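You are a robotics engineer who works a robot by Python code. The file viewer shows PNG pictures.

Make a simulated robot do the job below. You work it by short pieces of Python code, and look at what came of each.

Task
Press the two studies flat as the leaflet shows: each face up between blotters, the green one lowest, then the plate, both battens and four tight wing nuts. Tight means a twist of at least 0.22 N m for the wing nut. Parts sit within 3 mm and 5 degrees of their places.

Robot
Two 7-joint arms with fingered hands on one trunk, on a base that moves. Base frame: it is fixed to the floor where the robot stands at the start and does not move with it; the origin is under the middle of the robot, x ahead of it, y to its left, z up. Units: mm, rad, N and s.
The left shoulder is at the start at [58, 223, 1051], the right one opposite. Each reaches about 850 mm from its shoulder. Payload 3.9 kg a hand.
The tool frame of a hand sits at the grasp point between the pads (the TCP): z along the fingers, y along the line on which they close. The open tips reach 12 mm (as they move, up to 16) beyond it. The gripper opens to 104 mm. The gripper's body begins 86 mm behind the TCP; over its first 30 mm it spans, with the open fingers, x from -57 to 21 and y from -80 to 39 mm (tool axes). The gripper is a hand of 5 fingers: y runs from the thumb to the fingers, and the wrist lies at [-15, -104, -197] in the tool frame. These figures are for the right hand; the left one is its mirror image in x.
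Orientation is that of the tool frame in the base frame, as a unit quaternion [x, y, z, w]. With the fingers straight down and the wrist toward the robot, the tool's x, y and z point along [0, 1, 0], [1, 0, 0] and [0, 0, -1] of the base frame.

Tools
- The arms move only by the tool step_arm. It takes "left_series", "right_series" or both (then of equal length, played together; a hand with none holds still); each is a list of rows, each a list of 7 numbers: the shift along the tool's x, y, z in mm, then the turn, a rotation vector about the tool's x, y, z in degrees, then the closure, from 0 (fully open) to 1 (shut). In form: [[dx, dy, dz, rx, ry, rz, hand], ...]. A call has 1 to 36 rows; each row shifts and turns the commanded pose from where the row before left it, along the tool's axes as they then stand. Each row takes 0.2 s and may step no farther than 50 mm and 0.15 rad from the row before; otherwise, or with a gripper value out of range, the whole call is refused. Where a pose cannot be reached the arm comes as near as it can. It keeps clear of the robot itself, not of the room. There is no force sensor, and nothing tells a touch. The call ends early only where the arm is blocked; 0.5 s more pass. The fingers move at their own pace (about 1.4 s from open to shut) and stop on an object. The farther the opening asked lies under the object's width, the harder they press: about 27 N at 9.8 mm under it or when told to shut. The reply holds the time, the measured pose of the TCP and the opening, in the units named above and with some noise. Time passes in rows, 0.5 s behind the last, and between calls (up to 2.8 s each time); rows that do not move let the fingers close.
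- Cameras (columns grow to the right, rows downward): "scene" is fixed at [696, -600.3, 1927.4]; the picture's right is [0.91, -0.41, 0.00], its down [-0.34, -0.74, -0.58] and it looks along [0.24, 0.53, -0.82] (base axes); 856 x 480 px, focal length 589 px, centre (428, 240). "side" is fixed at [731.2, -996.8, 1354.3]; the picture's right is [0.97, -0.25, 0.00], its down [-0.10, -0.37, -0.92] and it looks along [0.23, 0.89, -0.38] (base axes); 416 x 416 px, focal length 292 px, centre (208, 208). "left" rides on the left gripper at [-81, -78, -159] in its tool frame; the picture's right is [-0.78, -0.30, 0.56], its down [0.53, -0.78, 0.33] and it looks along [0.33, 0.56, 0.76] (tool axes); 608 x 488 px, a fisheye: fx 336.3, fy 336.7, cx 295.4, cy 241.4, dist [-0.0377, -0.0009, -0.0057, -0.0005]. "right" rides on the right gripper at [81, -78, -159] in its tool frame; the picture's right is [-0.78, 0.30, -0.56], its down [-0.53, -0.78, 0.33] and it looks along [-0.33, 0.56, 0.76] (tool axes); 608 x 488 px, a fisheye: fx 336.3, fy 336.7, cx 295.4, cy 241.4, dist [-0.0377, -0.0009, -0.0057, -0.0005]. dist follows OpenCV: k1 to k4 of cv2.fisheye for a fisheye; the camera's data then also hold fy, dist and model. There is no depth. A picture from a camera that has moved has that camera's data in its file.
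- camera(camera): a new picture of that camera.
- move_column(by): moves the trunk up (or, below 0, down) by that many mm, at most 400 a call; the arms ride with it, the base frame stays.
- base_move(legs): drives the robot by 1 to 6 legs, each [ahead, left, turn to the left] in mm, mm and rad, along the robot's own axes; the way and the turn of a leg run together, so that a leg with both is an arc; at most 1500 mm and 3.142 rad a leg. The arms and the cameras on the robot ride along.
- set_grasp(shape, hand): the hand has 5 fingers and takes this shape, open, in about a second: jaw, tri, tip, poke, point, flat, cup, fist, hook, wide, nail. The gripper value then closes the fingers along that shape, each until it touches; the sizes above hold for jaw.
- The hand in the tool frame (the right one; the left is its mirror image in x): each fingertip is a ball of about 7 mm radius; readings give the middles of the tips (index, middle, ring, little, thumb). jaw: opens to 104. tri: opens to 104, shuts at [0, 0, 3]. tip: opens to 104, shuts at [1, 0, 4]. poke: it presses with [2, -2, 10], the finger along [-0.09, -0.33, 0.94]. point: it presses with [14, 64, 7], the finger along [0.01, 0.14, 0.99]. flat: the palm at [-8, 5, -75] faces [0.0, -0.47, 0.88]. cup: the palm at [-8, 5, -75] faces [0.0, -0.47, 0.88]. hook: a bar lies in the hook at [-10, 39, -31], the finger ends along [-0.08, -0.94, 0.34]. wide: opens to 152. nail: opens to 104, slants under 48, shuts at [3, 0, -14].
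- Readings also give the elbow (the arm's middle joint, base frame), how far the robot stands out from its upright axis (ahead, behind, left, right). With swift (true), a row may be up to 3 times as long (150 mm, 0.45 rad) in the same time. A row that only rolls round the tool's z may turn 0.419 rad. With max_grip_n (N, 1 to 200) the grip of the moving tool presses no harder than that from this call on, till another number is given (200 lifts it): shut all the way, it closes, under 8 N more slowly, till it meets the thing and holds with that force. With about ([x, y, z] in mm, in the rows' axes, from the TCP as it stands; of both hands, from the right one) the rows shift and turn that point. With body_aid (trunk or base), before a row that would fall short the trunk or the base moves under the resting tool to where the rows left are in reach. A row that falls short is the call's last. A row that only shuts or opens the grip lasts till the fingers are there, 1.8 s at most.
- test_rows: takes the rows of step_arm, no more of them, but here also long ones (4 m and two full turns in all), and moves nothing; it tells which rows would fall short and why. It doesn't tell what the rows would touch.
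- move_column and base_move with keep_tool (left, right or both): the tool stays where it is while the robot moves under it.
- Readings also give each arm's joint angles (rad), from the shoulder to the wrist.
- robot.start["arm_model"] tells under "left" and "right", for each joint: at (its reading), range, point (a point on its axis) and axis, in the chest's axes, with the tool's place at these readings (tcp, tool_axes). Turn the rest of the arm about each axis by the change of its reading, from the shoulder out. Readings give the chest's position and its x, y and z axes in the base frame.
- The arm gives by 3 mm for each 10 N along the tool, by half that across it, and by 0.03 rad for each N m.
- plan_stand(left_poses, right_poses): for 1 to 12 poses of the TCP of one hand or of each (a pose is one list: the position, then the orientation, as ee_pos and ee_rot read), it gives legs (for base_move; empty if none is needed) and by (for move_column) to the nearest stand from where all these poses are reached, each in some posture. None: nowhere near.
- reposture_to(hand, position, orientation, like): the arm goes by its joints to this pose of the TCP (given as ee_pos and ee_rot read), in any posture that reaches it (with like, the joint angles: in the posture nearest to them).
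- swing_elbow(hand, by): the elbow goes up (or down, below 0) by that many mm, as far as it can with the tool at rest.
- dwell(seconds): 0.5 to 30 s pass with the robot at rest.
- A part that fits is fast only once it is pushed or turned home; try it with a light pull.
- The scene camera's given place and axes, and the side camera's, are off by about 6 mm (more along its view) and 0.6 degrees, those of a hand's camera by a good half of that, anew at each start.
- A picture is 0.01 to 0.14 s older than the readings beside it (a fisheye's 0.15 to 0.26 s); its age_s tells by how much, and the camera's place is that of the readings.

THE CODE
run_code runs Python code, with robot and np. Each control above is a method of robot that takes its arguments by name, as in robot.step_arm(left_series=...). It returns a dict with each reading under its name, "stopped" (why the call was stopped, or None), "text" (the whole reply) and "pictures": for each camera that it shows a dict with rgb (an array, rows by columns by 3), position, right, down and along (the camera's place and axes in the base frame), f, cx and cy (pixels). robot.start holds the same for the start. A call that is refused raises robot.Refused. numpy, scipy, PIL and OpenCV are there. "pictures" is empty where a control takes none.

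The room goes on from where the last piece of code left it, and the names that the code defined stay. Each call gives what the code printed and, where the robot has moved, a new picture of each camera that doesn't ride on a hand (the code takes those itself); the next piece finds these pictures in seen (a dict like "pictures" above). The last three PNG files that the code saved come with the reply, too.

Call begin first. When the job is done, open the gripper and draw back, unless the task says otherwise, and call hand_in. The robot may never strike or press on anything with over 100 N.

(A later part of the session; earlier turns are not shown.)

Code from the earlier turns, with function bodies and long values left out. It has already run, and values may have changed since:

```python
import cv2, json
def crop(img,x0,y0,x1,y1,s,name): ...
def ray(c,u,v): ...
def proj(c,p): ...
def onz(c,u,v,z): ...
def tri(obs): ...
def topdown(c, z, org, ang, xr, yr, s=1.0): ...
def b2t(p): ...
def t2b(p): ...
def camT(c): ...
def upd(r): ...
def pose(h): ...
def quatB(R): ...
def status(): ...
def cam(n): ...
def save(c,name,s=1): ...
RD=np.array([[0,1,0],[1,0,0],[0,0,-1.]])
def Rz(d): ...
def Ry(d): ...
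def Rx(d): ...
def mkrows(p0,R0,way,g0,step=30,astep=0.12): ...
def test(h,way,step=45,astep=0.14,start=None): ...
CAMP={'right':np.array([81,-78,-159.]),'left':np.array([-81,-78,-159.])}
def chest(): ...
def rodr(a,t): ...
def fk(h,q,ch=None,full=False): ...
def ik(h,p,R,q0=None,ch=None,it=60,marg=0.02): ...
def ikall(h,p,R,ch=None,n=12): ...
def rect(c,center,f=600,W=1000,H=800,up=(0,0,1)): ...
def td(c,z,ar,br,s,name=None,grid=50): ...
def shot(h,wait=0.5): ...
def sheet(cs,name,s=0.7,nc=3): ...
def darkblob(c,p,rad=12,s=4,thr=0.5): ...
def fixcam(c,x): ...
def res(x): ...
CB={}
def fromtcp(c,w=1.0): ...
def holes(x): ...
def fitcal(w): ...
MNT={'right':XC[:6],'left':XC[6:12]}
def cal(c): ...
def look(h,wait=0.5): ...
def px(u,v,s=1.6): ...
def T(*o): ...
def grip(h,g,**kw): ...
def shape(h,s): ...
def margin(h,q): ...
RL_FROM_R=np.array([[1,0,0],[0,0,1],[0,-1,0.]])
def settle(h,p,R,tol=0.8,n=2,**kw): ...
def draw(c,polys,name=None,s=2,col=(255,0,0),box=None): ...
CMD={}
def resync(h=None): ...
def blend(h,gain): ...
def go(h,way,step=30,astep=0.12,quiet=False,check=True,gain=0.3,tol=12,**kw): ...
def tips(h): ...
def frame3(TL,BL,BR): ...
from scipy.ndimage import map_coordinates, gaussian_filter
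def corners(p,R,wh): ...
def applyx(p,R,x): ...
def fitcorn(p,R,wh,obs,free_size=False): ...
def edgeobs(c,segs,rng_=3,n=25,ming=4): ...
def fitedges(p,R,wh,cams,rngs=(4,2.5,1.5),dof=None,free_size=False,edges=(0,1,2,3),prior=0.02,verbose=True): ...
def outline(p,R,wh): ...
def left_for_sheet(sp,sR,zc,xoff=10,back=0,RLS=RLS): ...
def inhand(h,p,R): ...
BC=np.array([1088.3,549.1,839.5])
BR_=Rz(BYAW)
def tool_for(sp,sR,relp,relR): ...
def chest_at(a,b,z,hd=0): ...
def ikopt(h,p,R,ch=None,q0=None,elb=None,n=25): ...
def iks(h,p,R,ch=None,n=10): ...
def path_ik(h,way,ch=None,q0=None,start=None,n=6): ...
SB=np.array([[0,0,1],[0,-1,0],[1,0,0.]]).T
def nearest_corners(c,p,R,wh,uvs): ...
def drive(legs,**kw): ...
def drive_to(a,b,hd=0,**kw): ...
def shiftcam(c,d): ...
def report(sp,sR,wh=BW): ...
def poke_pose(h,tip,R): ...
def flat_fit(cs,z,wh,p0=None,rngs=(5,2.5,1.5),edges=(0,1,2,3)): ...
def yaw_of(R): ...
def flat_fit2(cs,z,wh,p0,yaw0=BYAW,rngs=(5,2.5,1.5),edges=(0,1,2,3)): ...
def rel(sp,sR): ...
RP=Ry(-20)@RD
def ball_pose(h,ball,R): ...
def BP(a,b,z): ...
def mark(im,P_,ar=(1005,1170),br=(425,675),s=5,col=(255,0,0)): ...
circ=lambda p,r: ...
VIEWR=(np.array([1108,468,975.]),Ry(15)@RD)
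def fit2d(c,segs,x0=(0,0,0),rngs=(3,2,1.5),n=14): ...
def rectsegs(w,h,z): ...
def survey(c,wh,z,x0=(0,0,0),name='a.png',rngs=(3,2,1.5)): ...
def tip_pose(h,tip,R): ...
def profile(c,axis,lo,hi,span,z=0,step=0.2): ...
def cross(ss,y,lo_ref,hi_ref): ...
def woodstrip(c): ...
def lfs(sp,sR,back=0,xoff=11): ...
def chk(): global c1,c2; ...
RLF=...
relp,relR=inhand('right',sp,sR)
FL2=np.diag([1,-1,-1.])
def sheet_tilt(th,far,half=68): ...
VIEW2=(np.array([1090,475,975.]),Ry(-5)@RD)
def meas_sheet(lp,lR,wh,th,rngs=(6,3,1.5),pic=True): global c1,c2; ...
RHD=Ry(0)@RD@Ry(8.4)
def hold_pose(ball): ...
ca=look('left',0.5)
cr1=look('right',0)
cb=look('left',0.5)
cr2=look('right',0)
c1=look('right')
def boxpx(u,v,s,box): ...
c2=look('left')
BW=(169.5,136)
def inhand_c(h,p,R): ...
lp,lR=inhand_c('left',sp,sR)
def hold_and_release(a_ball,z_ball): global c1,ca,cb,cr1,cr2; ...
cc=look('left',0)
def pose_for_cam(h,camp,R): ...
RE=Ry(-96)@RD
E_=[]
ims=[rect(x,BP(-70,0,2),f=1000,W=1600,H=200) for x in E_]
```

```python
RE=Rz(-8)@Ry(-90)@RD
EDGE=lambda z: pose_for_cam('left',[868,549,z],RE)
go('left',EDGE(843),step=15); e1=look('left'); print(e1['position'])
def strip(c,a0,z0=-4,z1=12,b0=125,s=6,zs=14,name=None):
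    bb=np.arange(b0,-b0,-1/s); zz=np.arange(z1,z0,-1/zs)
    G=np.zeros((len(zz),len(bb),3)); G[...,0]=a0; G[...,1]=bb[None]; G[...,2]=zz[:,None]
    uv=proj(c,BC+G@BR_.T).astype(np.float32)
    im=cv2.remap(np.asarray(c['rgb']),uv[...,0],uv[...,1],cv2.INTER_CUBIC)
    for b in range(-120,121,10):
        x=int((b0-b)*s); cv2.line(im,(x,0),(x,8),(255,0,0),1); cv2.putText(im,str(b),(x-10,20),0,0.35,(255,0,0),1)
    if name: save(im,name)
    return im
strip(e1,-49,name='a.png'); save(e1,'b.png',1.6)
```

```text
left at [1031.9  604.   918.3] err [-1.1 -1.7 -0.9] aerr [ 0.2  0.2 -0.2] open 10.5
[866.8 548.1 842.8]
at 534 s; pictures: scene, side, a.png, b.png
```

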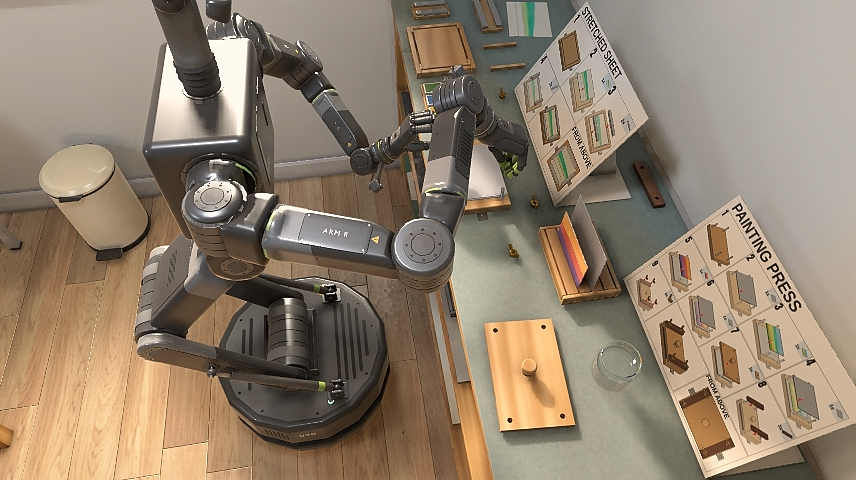

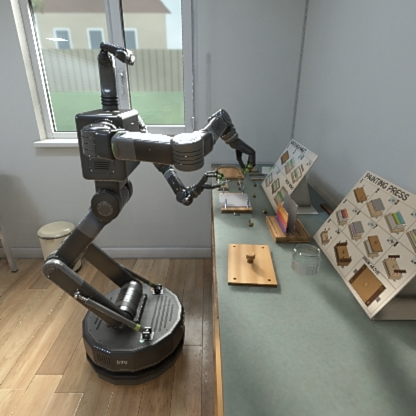

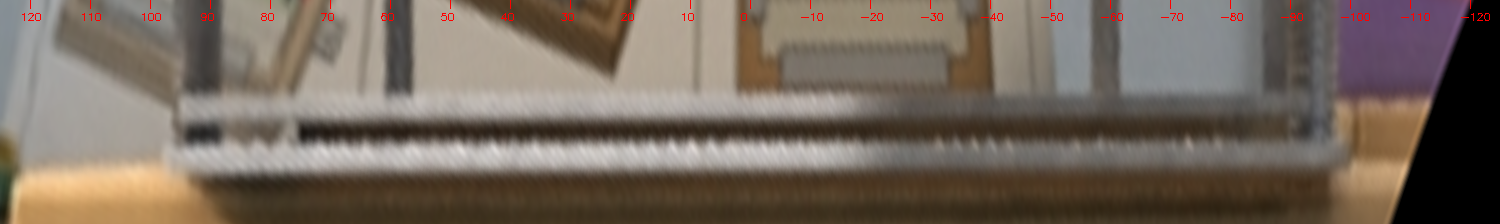

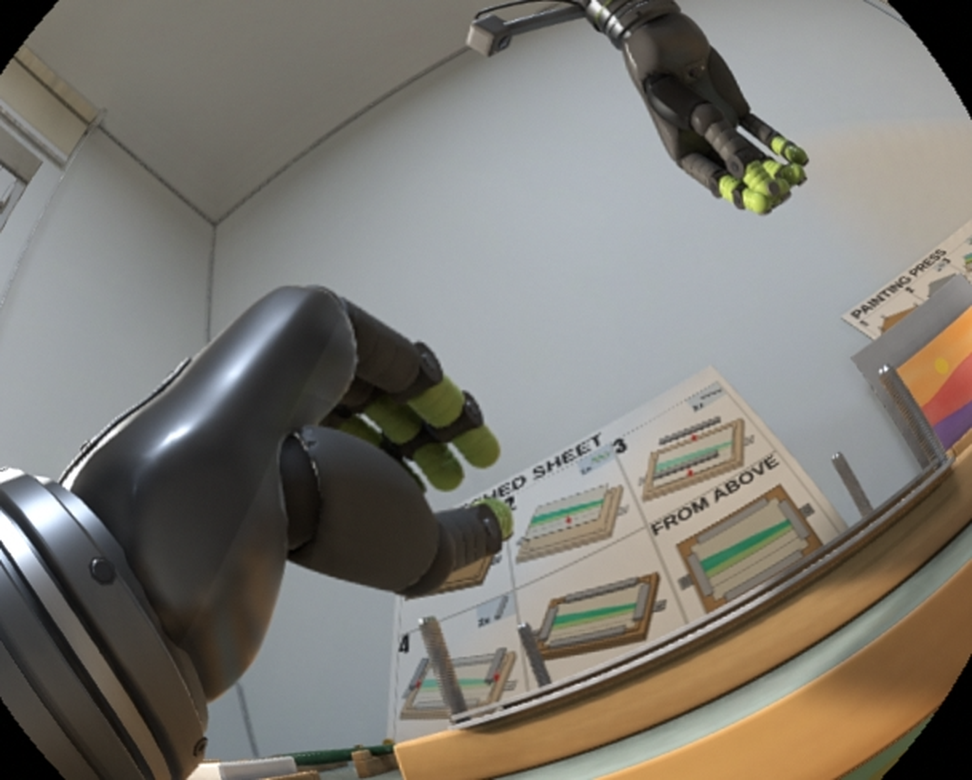

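```python
p,R=CMD['left']
go('left',[(p+[0,30,40],R),([1040,700,1000],Ry(-45)@RD),([1090,740,1000],RD)])
go('right',[hold_pose(BP(-95,0,70)),hold_pose(BP(-95,0,14))],step=15)
go('right',hold_pose(BP(-92,0,9)))
def nearedges(c,name=None,spans=((35,75),)):
    im=td(c,BC[2]+2,(1000,1050),(440,670),6,grid=0)
    if name: save(im,name)
    return im
c1=look('right'); c2=look('left',0)
save(np.vstack([nearedges(c1),nearedges(c2)]),'a.png'); save(np.hstack([c1['rgb'],c2['rgb']]),'b.png',1.3)
print(tips('right').tolist())
```

```text
left at [1090.9  741.5  999.8] err [ 0.9  1.5 -0.2] aerr [-0.   0.2 -0.2] open 10.5
right at [989.2 558.1 858.5] err [ 0.9 -0.1  0.8] aerr [ 0.  -0.1 -0.1] open 0.1
right at [991.5 558.1 853. ] err [ 0.2 -0.1  0.3] aerr [ 0.  -0.1 -0.1] open 0.1
[[6.9, 4.9, 5.3], [-10.1, 5.7, 2.8], [-28.0, 4.4, -0.1], [-43.5, 5.5, -12.8], [-1.1, 3.3, 1.4]]
at 544 s; pictures: scene, side, a.png, b.png
```

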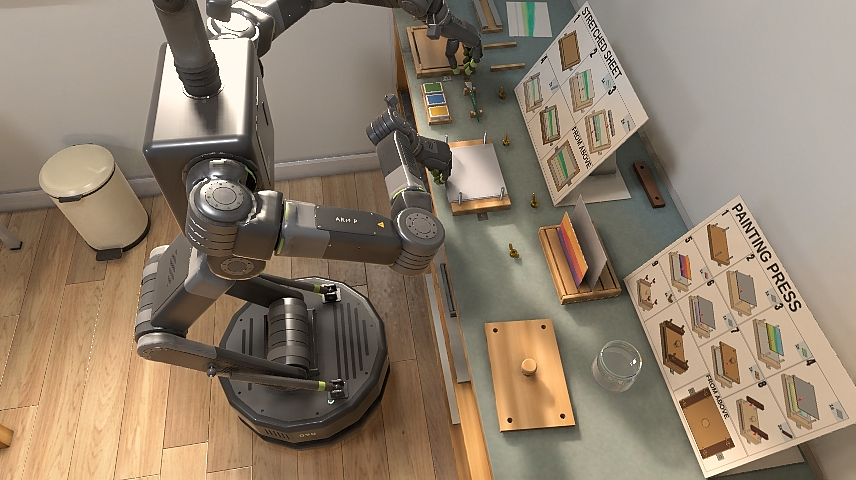

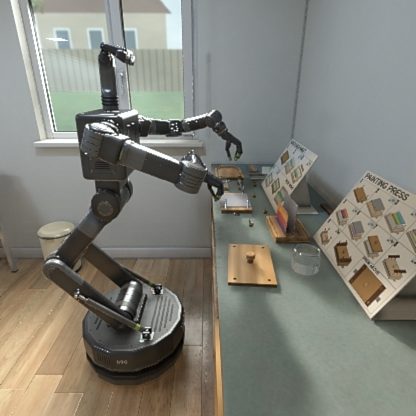

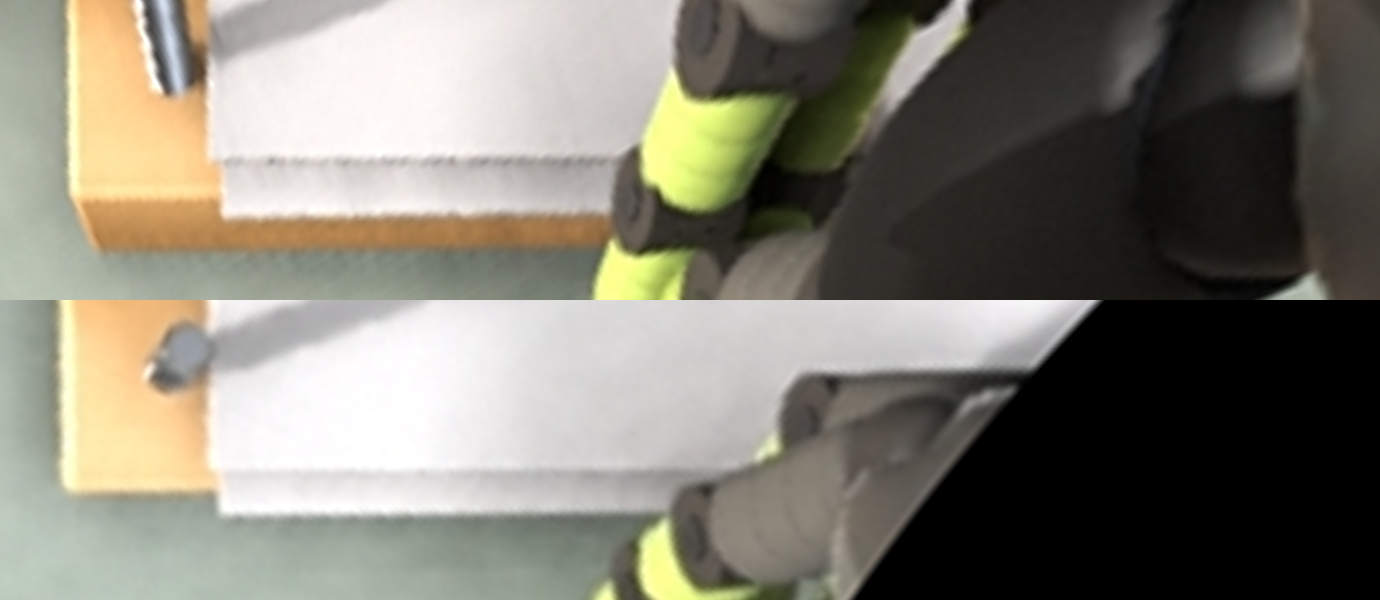

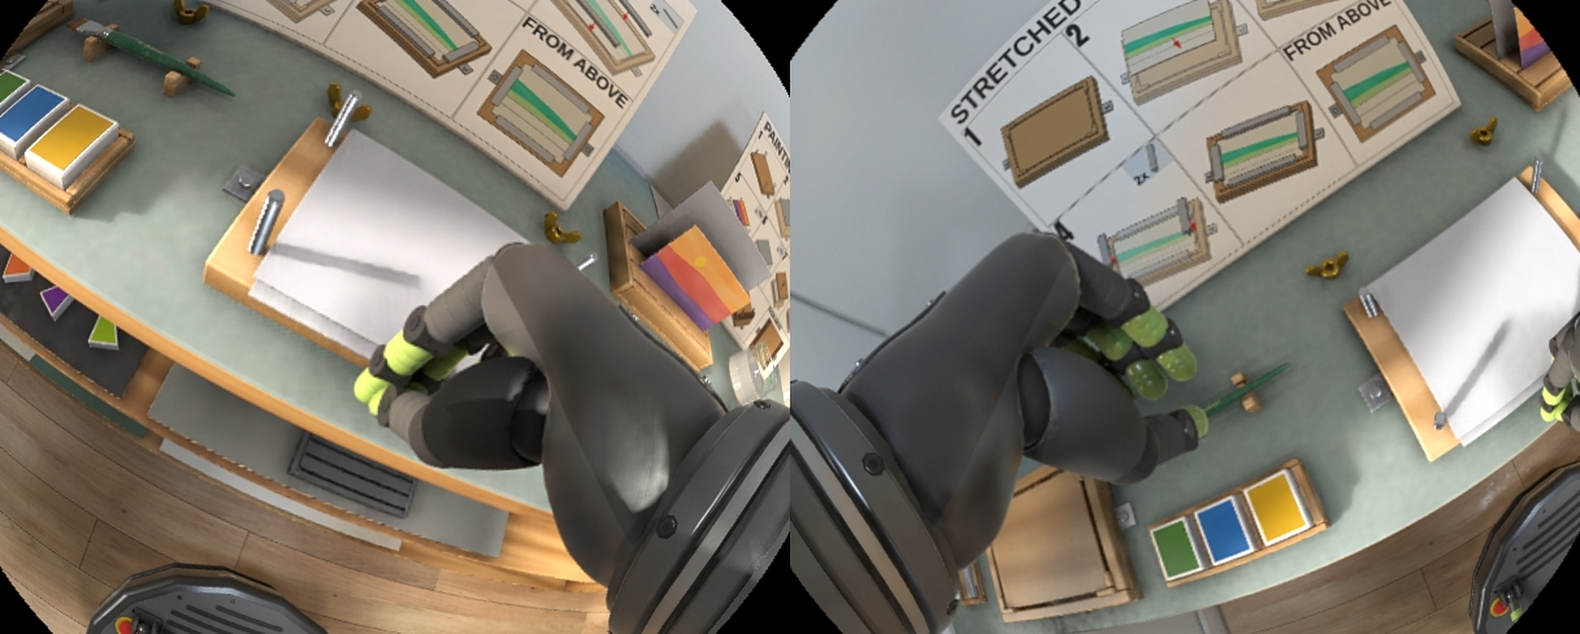

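```python
def edges1d(c,axis,lo,hi,span,z,n=3,ch=None):
    ss,pr_=profile(c,axis,lo,hi,span,z=z,step=0.1); y=gaussian_filter(pr_,(3,0)); g=np.gradient(y,axis=0)*10
    m=np.linalg.norm(g,axis=1); pk=[i for i in range(2,len(m)-2) if m[i]>m[i-1] and m[i]>=m[i+1]]
    pk=sorted(pk,key=lambda i:-m[i])[:n]
    return [(round(float(ss[i]),1),int(g[i].sum())) for i in sorted(pk)]
def near_report():
    global c2
    c2=look('left'); print('  base',edges1d(c2,0,-80,-62,(90,104),0,1),'sheets',edges1d(c2,0,-82,-56,(62,80),2,3))
near_report()
for a_ in (-82,-79,-76.5):
    go('right',hold_pose(BP(a_,0,9)),step=2,gain=0); near_report()
save(nearedges(c2),'a.png')
```

```text
base [(-69.2, 115)] sheets [(-73.4, 154), (-69.7, -15), (-65.9, 49)]
right at [1001.2  557.5  852.4] err [-0.1 -0.8 -0.3] aerr [ 0.  -0.1 -0.1] open 0.1
  base [(-69.2, 130)] sheets [(-73.4, 173), (-69.7, -15), (-65.8, 54)]
right at [1004.7  558.2  851. ] err [ 0.4 -0.1 -1.7] aerr [ 0.  -0.1 -0.1] open 0.1
  base [(-69.2, 135)] sheets [(-73.4, 188), (-67.8, -16), (-65.9, 58)]
right at [1005.4  558.1  851.9] err [-1.4 -0.2 -0.8] aerr [ 0.  -0.1 -0.1] open 0.1
  base [(-69.2, 135)] sheets [(-73.1, 181), (-69.4, -16), (-65.7, 58)]
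at 548 s; pictures: scene, side, a.png
```

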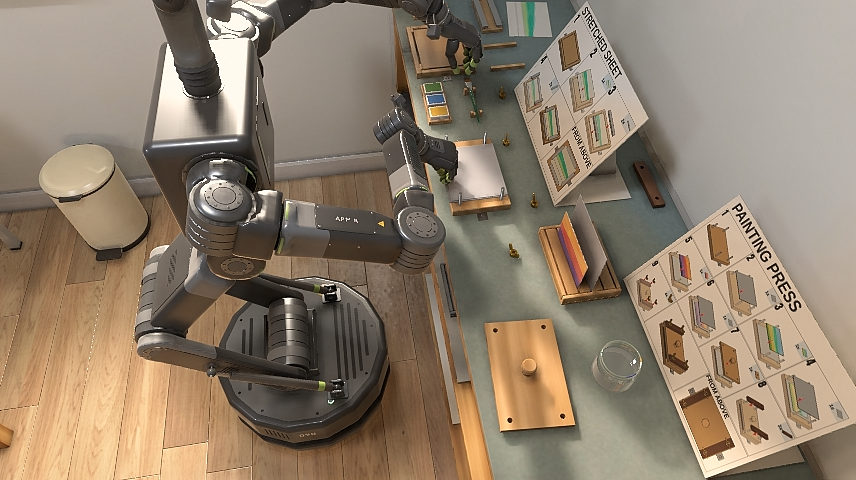

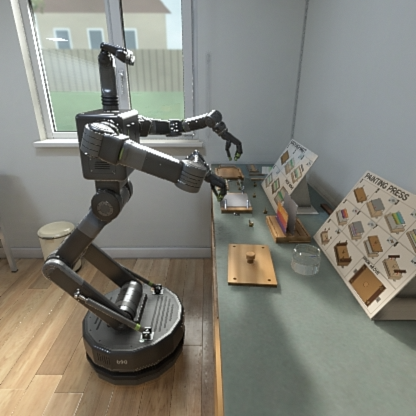

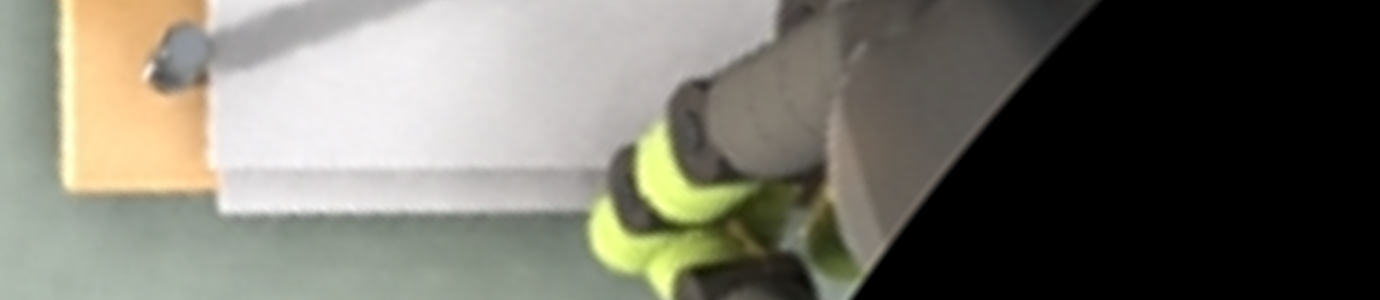

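```python
for a_,z_ in ((-74,9.5),(-72,10)):
    go('right',hold_pose(BP(a_,0,z_)),step=1.5,gain=0); near_report()
save(nearedges(c2),'a.png'); print(tips('right').tolist())
```

```text
right at [1009.3  559.4  853. ] err [ 0.   1.  -0.2] aerr [ 0.  -0.1 -0.1] open 0.1
  base [(-69.0, 132)] sheets [(-75.1, -15), (-71.0, 169), (-63.5, 51)]
right at [1010.9  558.8  853.1] err [-0.5  0.4 -0.6] aerr [ 0.  -0.1 -0.1] open 0.1
  base [(-69.2, 132)] sheets [(-73.7, -14), (-69.2, 175), (-61.6, 51)]
[[6.9, 4.9, 5.3], [-10.1, 5.7, 2.8], [-28.0, 4.4, -0.1], [-43.5, 5.5, -12.8], [-1.1, 3.3, 1.4]]
at 551 s; pictures: scene, side, a.png
```

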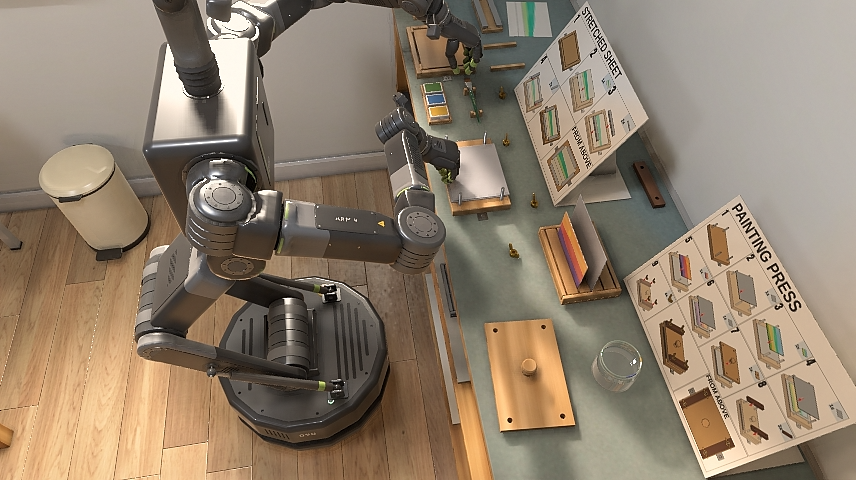

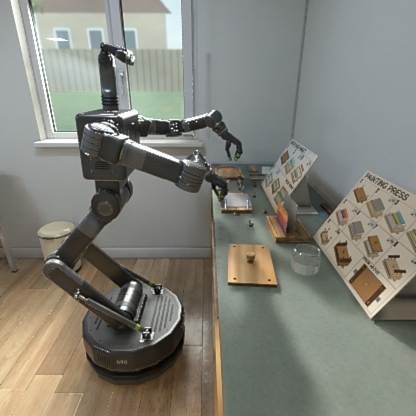

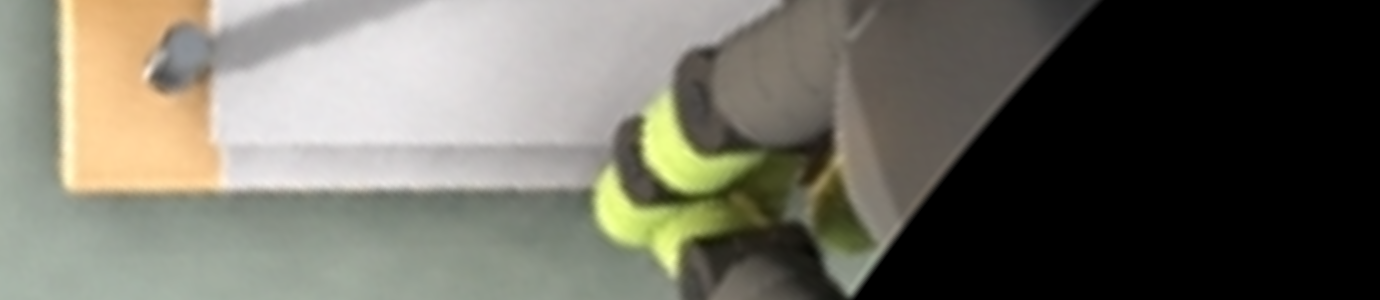

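```python
a_=-72
for i in range(4):
    e=edges1d(c2,0,-64,-53,(62,80),2,1)[0][0]-edges1d(c2,0,-80,-62,(90,104),0,1)[0][0]
    need=10.8-e; print('need',round(need,1))
    if need<0.6: break
    a_+=min(need,1.8)
    go('right',hold_pose(BP(a_,0,10.3)),step=1.5,gain=0); near_report()
p,R=CMD['right']; go('right',[(p+[-6,0,2],R),(p+[-8,0,40],R)],step=5,gain=0)
go('left',([1090,800,1030],RD))
go('right',VIEWR); c1=look('right')
print(woodstrip(c1)); off=survey(c1,BW,5.5,(8.5,1,0),rngs=(2,1.5))
```

```text
need 3.2
right at [1014.   557.4  853.9] err [ 0.9 -0.9 -0.1] aerr [ 0.  -0.1 -0.1] open 0.1
  base [(-69.2, 138)] sheets [(-73.5, -17), (-69.0, 161), (-60.6, 56)]
need 2.2
right at [1013.3  558.6  853.4] err [-1.6  0.2 -0.6] aerr [ 0.  -0.1 -0.1] open 0.1
  base [(-69.0, 129)] sheets [(-73.5, -16), (-68.8, 151), (-60.3, 52)]
need 2.1
right at [1016.3  559.4  853.3] err [-0.4  1.  -0.7] aerr [ 0.  -0.1 -0.1] open 0.1
  base [(-69.0, 120)] sheets [(-68.9, 127), (-66.3, 23), (-59.0, 54)]
need 0.8
right at [1016.4  559.   853.3] err [-1.1  0.6 -0.7] aerr [ 0.  -0.1 -0.1] open 0.1
  base [(-69.2, 129)] sheets [(-69.2, 143), (-65.8, 42), (-58.2, 58)]
right at [1009.2  557.   893. ] err [-0.3 -1.5 -1. ] aerr [ 0.  -0.1 -0.1] open 0.1
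left at [1089.8  800.7 1031.3] err [-0.2  0.7  1.3] aerr [-0.2 -0.  -0.2] open 10.5
right at [1109.6  467.6  973.9] err [ 1.6 -0.4 -1.1] aerr [0.  0.2 0. ] open 0.1
{'farL': 0.01, 'farR': -0.03, 'nearL': 2.86, 'nearR': 2.46}
base [0.83, -0.32, -0.1] [0.1, -0.2, 0.9, -0.4, -0.3, 0.4]
sheet [9.17, 0.03, -0.4] [-0.1, 0.0, -0.1, 0.1]
=> offset a,b,yaw [ 8.3  0.3 -0.3]
at 561 s; pictures: scene, side, a.png
```

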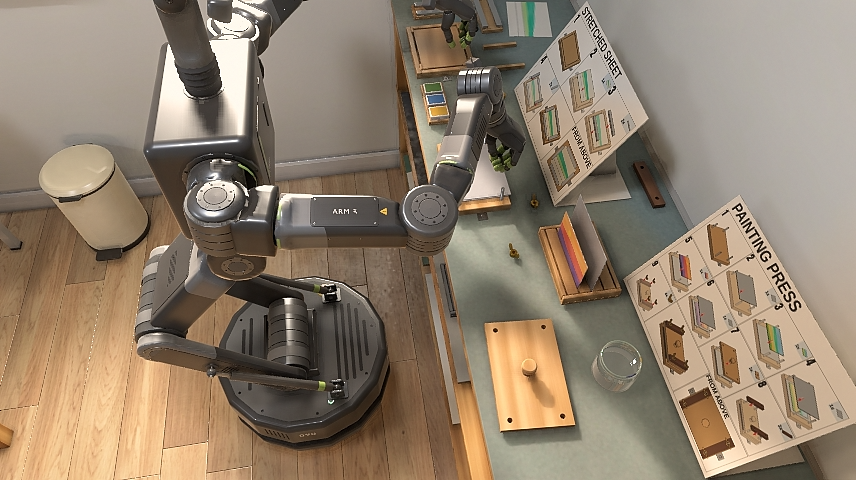

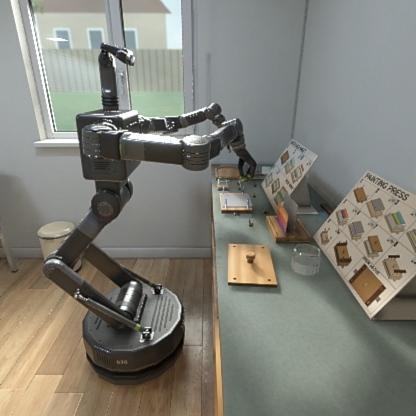

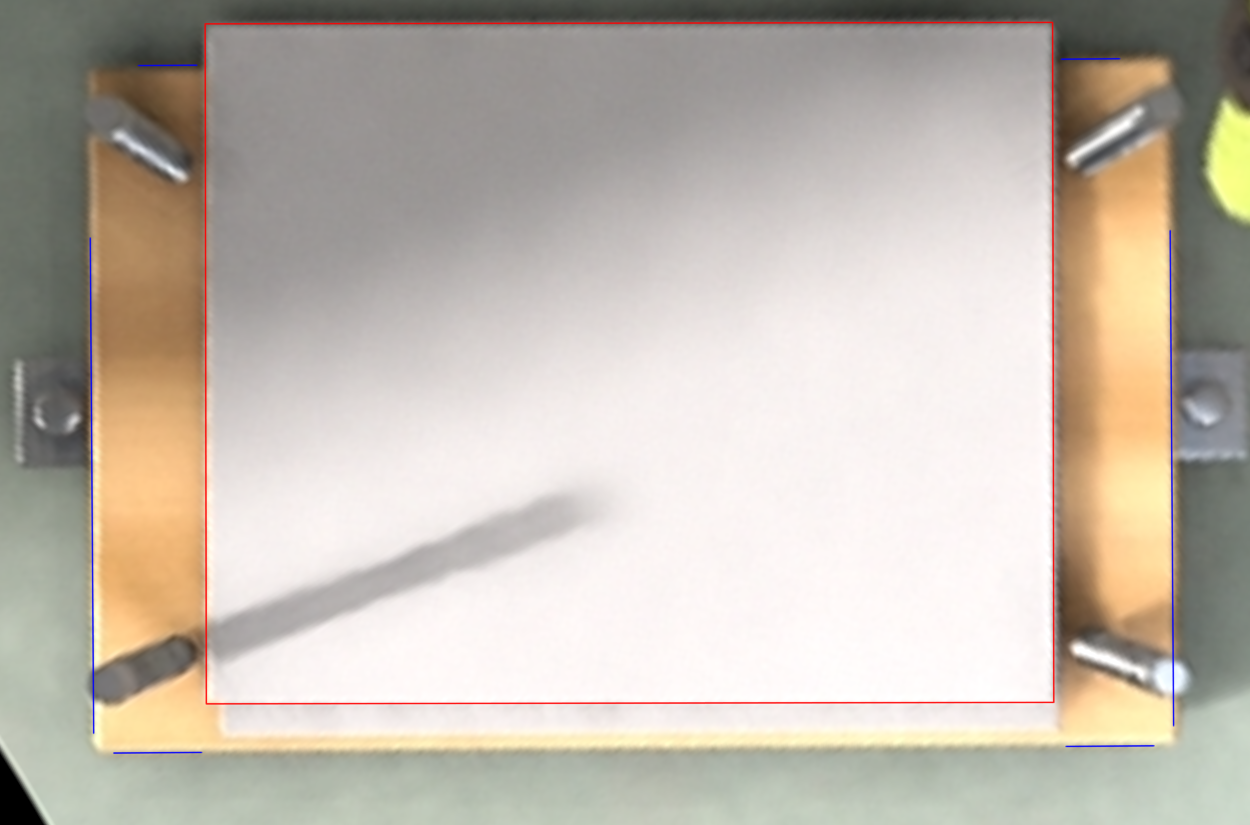

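```python
go('right',([1130,300,1040],RD))
go('left',[([1050,700,1010],Ry(-45)@RD),(EDGE(843)[0]+[0,60,40],RE)])
def bearing_strip(c,lo,hi,z0,z1,dist,s=24,zs=14):
    o=(c['position']-BC)@BR_
    an=np.radians(np.arange(hi,lo,-1/s)); zz=np.arange(z1,z0,-1/zs)
    G=np.zeros((len(zz),len(an),3)); G[...,0]=o[0]+dist*np.cos(an)[None]; G[...,1]=o[1]+dist*np.sin(an)[None]; G[...,2]=zz[:,None]
    uv=proj(c,BC+G@BR_.T).astype(np.float32)
    return cv2.remap(np.asarray(c['rgb']),uv[...,0],uv[...,1],cv2.INTER_CUBIC),np.degrees(an),zz,o
def bear(o,p): return np.degrees(np.arctan2(p[1]-o[1],p[0]-o[0]))
def slit_img(c,corner=(-48.5,73),half=13,s=50):
    o=(c['position']-BC)@BR_; b0=bear(o,corner); dist=np.hypot(corner[0]-o[0],corner[1]-o[1])
    im,an,zz,o=bearing_strip(c,b0-half,b0+half,-3,16,dist,s=s)
    for p_,col in [(corner,(255,0,0)),((-50,93),(0,0,255)),((50,93),(0,0,255)),((-50,-93),(0,0,255)),((50,-93),(0,0,255))]:
        x=int((an[0]-bear(o,p_))*s); cv2.line(im,(x,0),(x,40),col,1); cv2.line(im,(x,im.shape[0]-30),(x,im.shape[0]),col,1)
    print('cam',o,'mm per px',round(dist*np.radians(1/s),4))
    return im
SV2=lambda z: pose_for_cam('left',[868,621,z],Rz(-8)@Ry(-90)@RD)
SV1=lambda z: pose_for_cam('left',[880,420,z],Rz(18)@Ry(-90)@RD)
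go('left',SV2(843),step=15); s2=look('left')
go('left',SV1(843),step=15); s1=look('left')
save(np.vstack([slit_img(s2),slit_img(s1)]),'a.png')
```

```text
right at [1129.7  299.1 1039.9] err [-0.3 -0.9 -0.1] aerr [-0.   0.2 -0. ] open 0.1
left at [1034.6  663.9  958.8] err [ 1.6 -1.8 -0.4] aerr [ 0.3 -0.3  0.2] open 10.6
left at [1030.7  677.3  920.1] err [-2.3 -0.3  0.9] aerr [ 0.4 -0.1  0.3] open 10.6
left at [1002.1  544.6  919.9] err [-1.3  1.4  0.7] aerr [-0.1  0.1 -0.3] open 10.6
cam [-220.7   73.3    2.9] mm per px 0.0601
cam [-211.1 -125.6    4.7] mm per px 0.0896
at 572 s; pictures: scene, side, a.png
```

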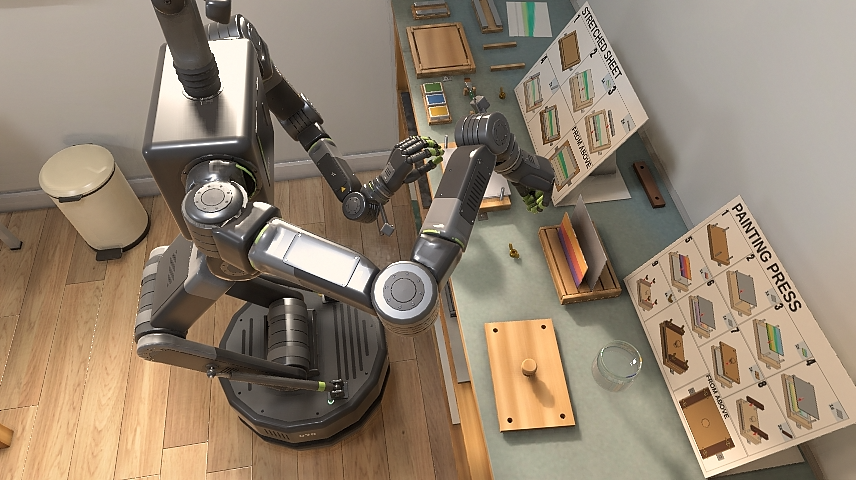

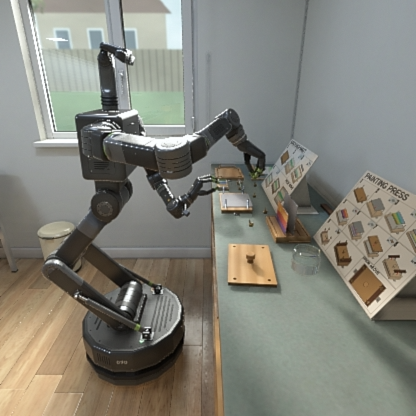

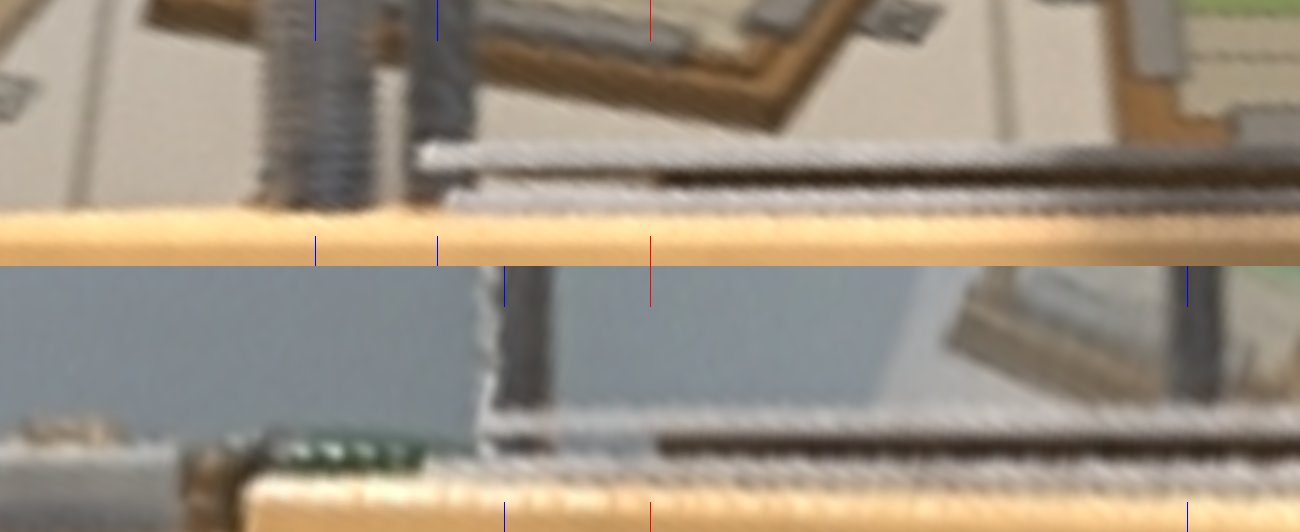

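```python
p,R=CMD['left']
go('left',[(p+[0,60,40],RE),([1040,700,1000],Ry(-45)@RD),([1090,740,1000],RD)])
shape('right','poke')
go('right',[ball_pose('right',BP(90,0,80),RP),ball_pose('right',BP(90,0,14),RP)],step=15)
go('right',ball_pose('right',BP(87,0,8),RP)); print(tips('right')[0]); near_report()
go('right',ball_pose('right',BP(77.5,0,8),RP),step=5,gain=0); near_report()
save(nearedges(c2),'a.png'); save(c2,'b.png',1.5)
```

```text
left at [1092.7  740.6 1000.2] err [2.7 0.6 0.2] aerr [-0.2  0.1 -0.2] open 10.6
right at [1175.9  549.4  855.3] err [ 0.7  1.7 -0.8] aerr [-0.2  0.  -0. ] open 0.1
right at [1173.3  546.9  850. ] err [ 1.  -0.8 -0.1] aerr [-0.4 -0.  -0.2] open 0.1
[2.3 0.6 2.8]
  base [(-69.1, 119)] sheets [(-70.9, -15), (-69.1, 107), (-65.8, -92)]
right at [1162.6  550.4  848.7] err [-0.2  2.8 -1.4] aerr [ 0.4 -0.1  0.4] open 0.1
  base [(-69.2, 111)] sheets [(-65.9, 3), (-61.8, 36), (-59.0, -53)]
at 586 s; pictures: scene, side, a.png, b.png
```

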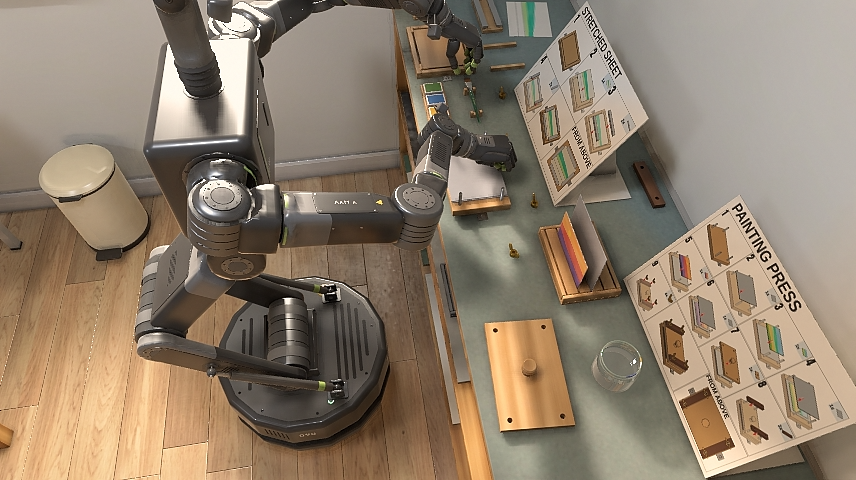

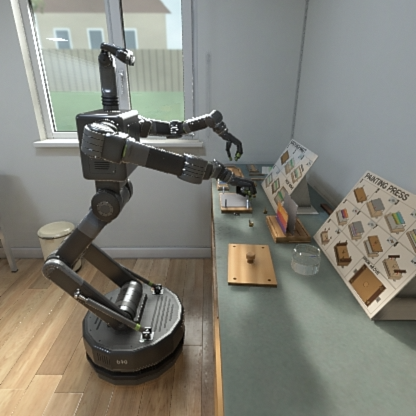

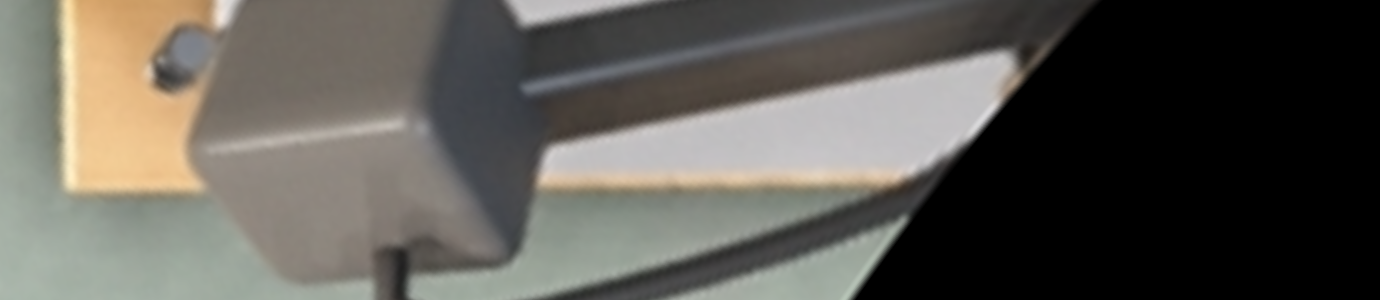

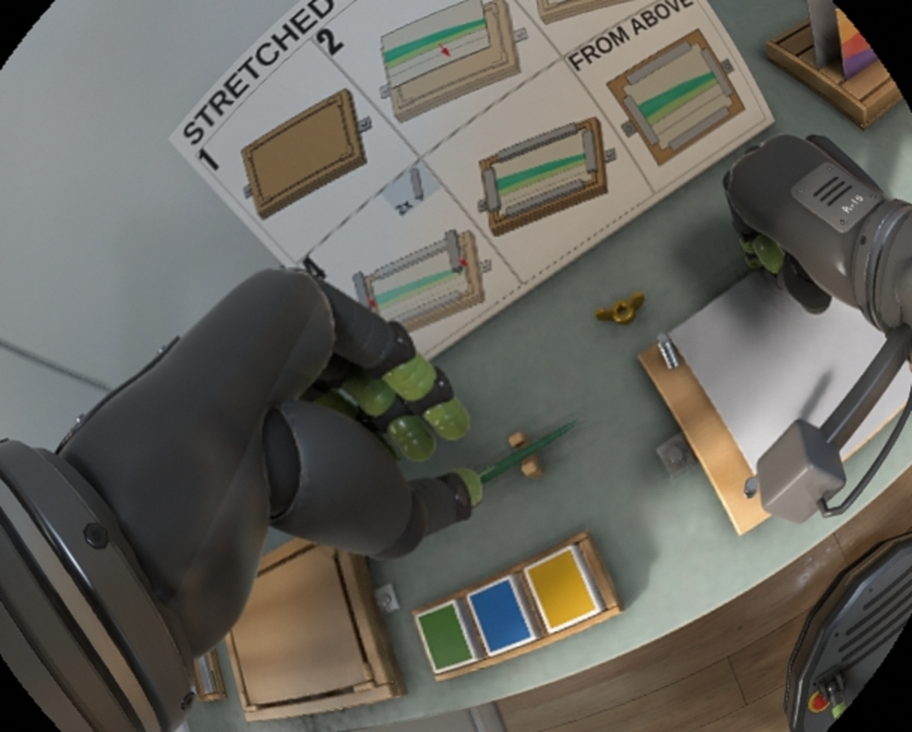

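```python
p,R=CMD['right']; go('right',[(p+[8,0,2],R),(p+[8,0,50],R)],step=6,gain=0)
go('left',([1090,800,1030],RD))
go('right',VIEWR); c1=look('right')
print(woodstrip(c1)); off=survey(c1,BW,5.5,(0.5,0.3,0),rngs=(2,1.5))
go('right',([1130,300,1040],RD))
go('left',[([1050,700,1010],Ry(-45)@RD),(EDGE(843)[0]+[0,60,40],RE)])
go('left',SV2(843),step=15); s2=look('left')
go('left',SV1(843),step=15); s1=look('left')
save(np.vstack([slit_img(s2),slit_img(s1)]),'b.png')
```

```text
right at [1170.7  548.6  899.8] err [ 0.   1.  -0.3] aerr [ 0.1 -0.   0.3] open 0.1
left at [1091.5  799.9 1030.6] err [ 1.5 -0.1  0.6] aerr [-0.3  0.  -0.2] open 10.6
right at [1107.   466.2  973. ] err [-1.  -1.8 -2. ] aerr [ 0.1 -0.1  0.3] open 0.1
{'farL': -0.06, 'farR': -0.13, 'nearL': 0.15, 'nearR': 0.1}
base [0.22, 0.3, 0.15] [-0.1, 0.0, 0.2, -0.3, -1.3, 0.7]
sheet [0.33, 0.62, -0.03] [-0.0, -0.1, -0.1, -0.1]
=> offset a,b,yaw [ 0.1  0.3 -0.2]
right at [1130.1  301.7 1038.1] err [ 0.1  1.7 -1.9] aerr [0.1 0.1 0.1] open 0.1
left at [1032.4  665.7  959.1] err [-0.6  0.  -0.1] aerr [ 0.2 -0.   0.1] open 10.6
left at [1032.6  677.5  919. ] err [-0.4 -0.1 -0.2] aerr [ 0.3 -0.2 -0.2] open 10.6
left at [1003.6  541.8  918.9] err [ 0.2 -1.5 -0.3] aerr [ 0.  -0.   0.1] open 10.6
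cam [-219.6   73.7    2.8] mm per px 0.0597
cam [-209.4 -128.2    3.2] mm per px 0.0899
Traceback (most recent call last):
  File "code94", line 10, in <module>
    save(np.vstack([slit_img(s2),slit_img(s1)]),'b.png')
         ~~~~~~~~~^^^^^^^^^^^^^^^^^^^^^^^^^^^^^
ValueError: all the input array dimensions except for the concatenation axis must match exactly, but along dimension 1, the array at index 0 has size 1300 and the array at index 1 has size 1301
at 603 s; pictures: scene, side, a.png
```

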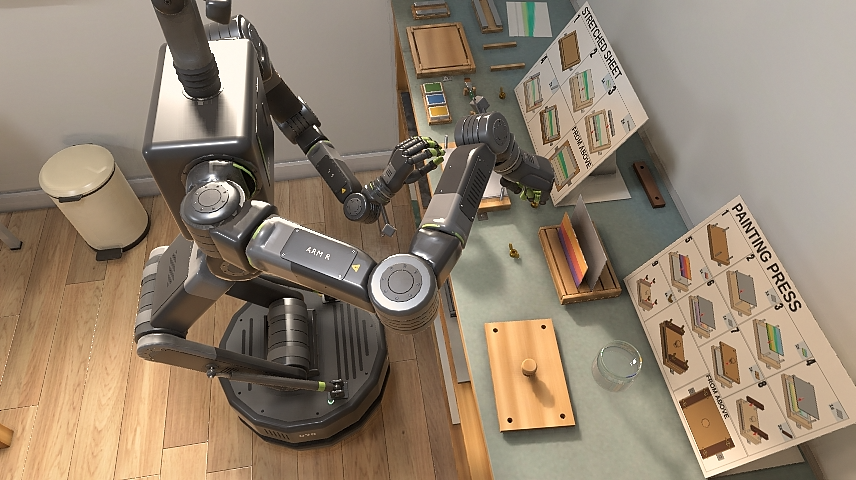

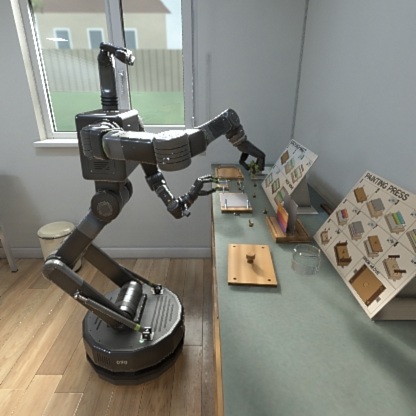

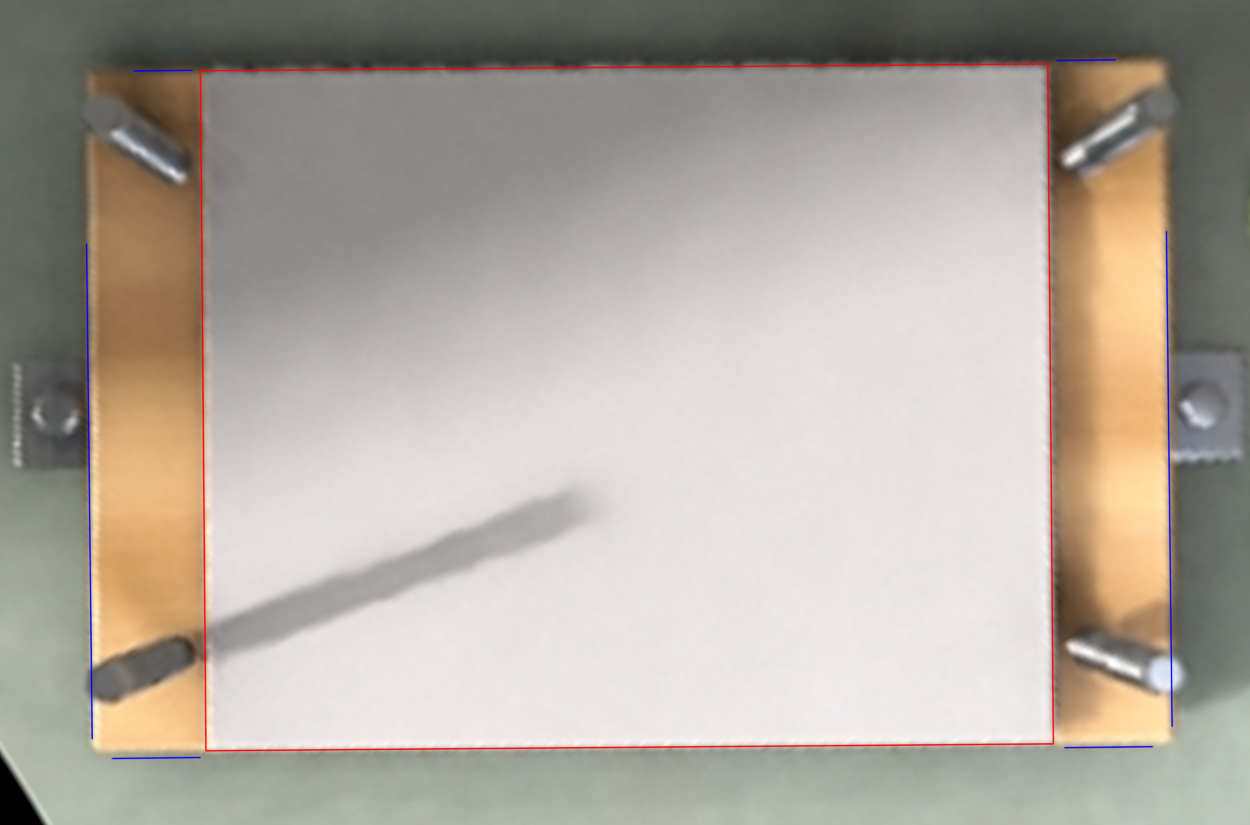

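```python
import inspect
save(np.vstack([slit_img(s2)[:,:1300],slit_img(s1)[:,:1300]]),'b.png')
status()
```

```text
cam [-219.6   73.7    2.8] mm per px 0.0597
cam [-209.4 -128.2    3.2] mm per px 0.0899
t 603.1 robotT [569.5 440.6] hd 0.005 chest [ 553.7  438.4 1180.7] pitch 2.0 travel [-295.0, 96.0]
left [1003.5  541.9  918.7] y [0.0, 0.0, 1.0] z [0.952, 0.306, 0.0] open 10.6 jaw q [0.27, 0.35, -1.16, 1.65, -1.88, -1.54, 1.77] elb [671.3 760.6 875.7]
right [1129.8  299.3 1037.8] y [1.0, 0.003, -0.002] z [-0.002, 0.004, -1.0] open 0.1 poke q [1.63, 0.66, -1.42, 1.72, -2.09, 1.4, -2.07] elb [ 863.8   32.2 1190.4]
at 603 s; pictures: b.png
```

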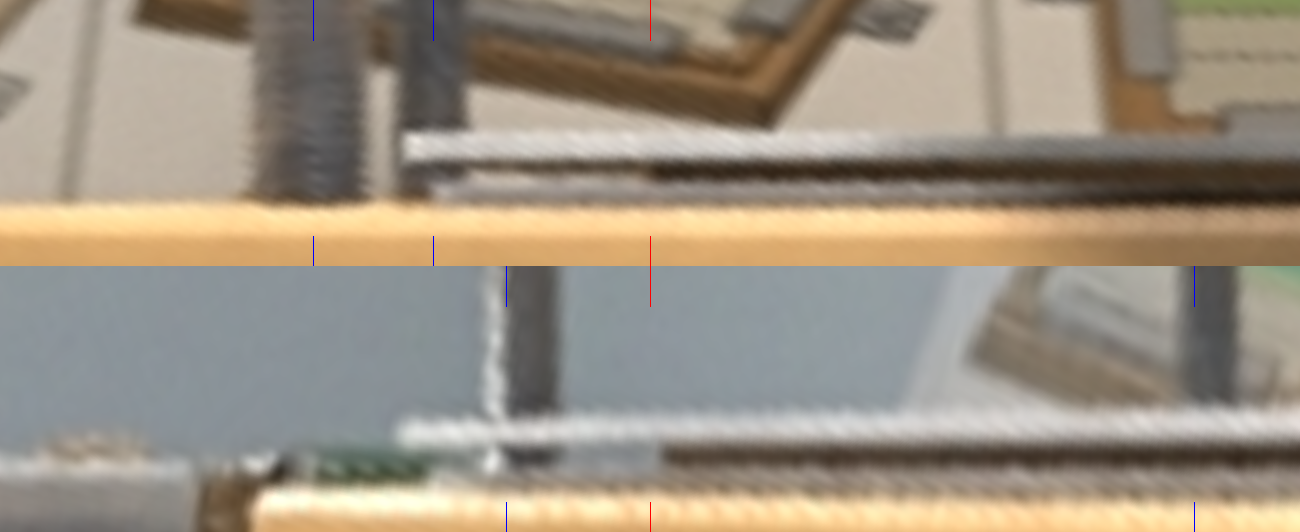

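```python
p,R=CMD['left']
go('left',[(p+[0,60,40],RE),([1040,700,1000],Ry(-45)@RD),([1090,740,1000],RD)])
shape('right','jaw')
print('SB',SB,'RLF',RLF,'FL2',FL2,'RL_FROM_R',RL_FROM_R,'RHD',RHD,'VIEWR',VIEWR,'VIEW2',VIEW2,sep='\n')
print(relp,relR,lp,lR)
```

```text
left at [1091.9  740.2  999.1] err [ 1.9  0.2 -0.9] aerr [-0.1  0.1 -0.2] open 10.6
SB
[[ 0.  0.  1.]
 [ 0. -1.  0.]
 [ 1.  0.  0.]]
RLF
[[ 1.  0.  0.]
 [ 0.  0.  1.]
 [ 0. -1.  0.]]
FL2
[[ 1.  0.  0.]
 [ 0. -1.  0.]
 [ 0.  0. -1.]]
RL_FROM_R
[[ 1.  0.  0.]
 [ 0.  0.  1.]
 [ 0. -1.  0.]]
RHD
[[ 0.   1.   0. ]
 [ 1.   0.   0.1]
 [ 0.1  0.  -1. ]]
VIEWR
(array([1108.,  468.,  975.]), array([[ 0. ,  1. , -0.3],
       [ 1. ,  0. ,  0. ],
       [ 0. , -0.3, -1. ]]))
VIEW2
(array([1090.,  475.,  975.]), array([[ 0. ,  1. ,  0.1],
       [ 1. ,  0. ,  0. ],
       [ 0. ,  0.1, -1. ]]))
[36.5  1.3 45.9] [[ 1.   0.1 -0.1]
 [ 0.1  0.   1. ]
 [ 0.1 -1.   0. ]] [  1.7 -10.5  58.5] [[ 1.  -0.   0.2]
 [-0.2  0.2  1. ]
 [-0.1 -1.   0.2]]
at 609 s; pictures: scene, side
```

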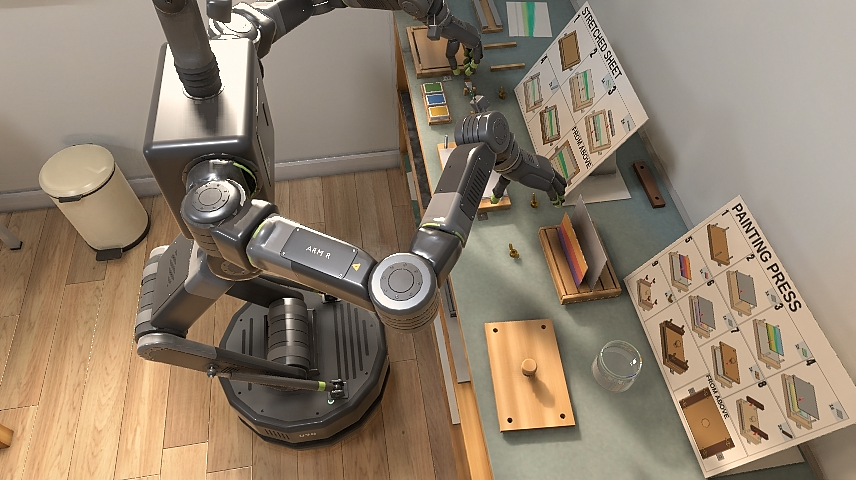

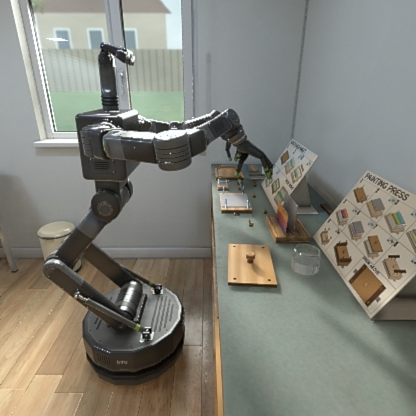

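```python
Rg=Ry(-3)@RD@Rz(-3)
go('right',[([1150,226,1010],Rg,0.88)])
cA=look('right')
go('right',[([1200,226,985],Rg,0.88)])
cB=look('right')
ed=np.array([[1242.5,191.4,922],[1242.5,337.4,922]])
edb=np.array([[1276,181,961.5],[1276,349,961.5]])
save(np.hstack([draw(cA,[ed,edb],s=1.6),draw(cB,[ed,edb],s=1.6)]),'a.png')
print(tips('right'), pose('right'))
```

```text
right at [1150.2  226.7 1009.2] err [ 0.2  0.7 -0.8] aerr [ 0.2 -0.1  0.1] open 14.8
right at [1202.3  227.   986. ] err [2.3 1.  1. ] aerr [0.2 0.  0.1] open 10.6
[[  5.3  13.7   4.2]
 [-10.1  13.9   4. ]
 [-27.   13.4   0. ]
 [-42.9  16.4 -11.8]
 [ -0.6 -13.6   3.2]] (array([1202.4,  227.3,  985.6]), array([[-0.1,  1. ,  0.1],
       [ 1. ,  0.1,  0. ],
       [ 0. ,  0.1, -1. ]]))
at 615 s; pictures: scene, side, a.png
```

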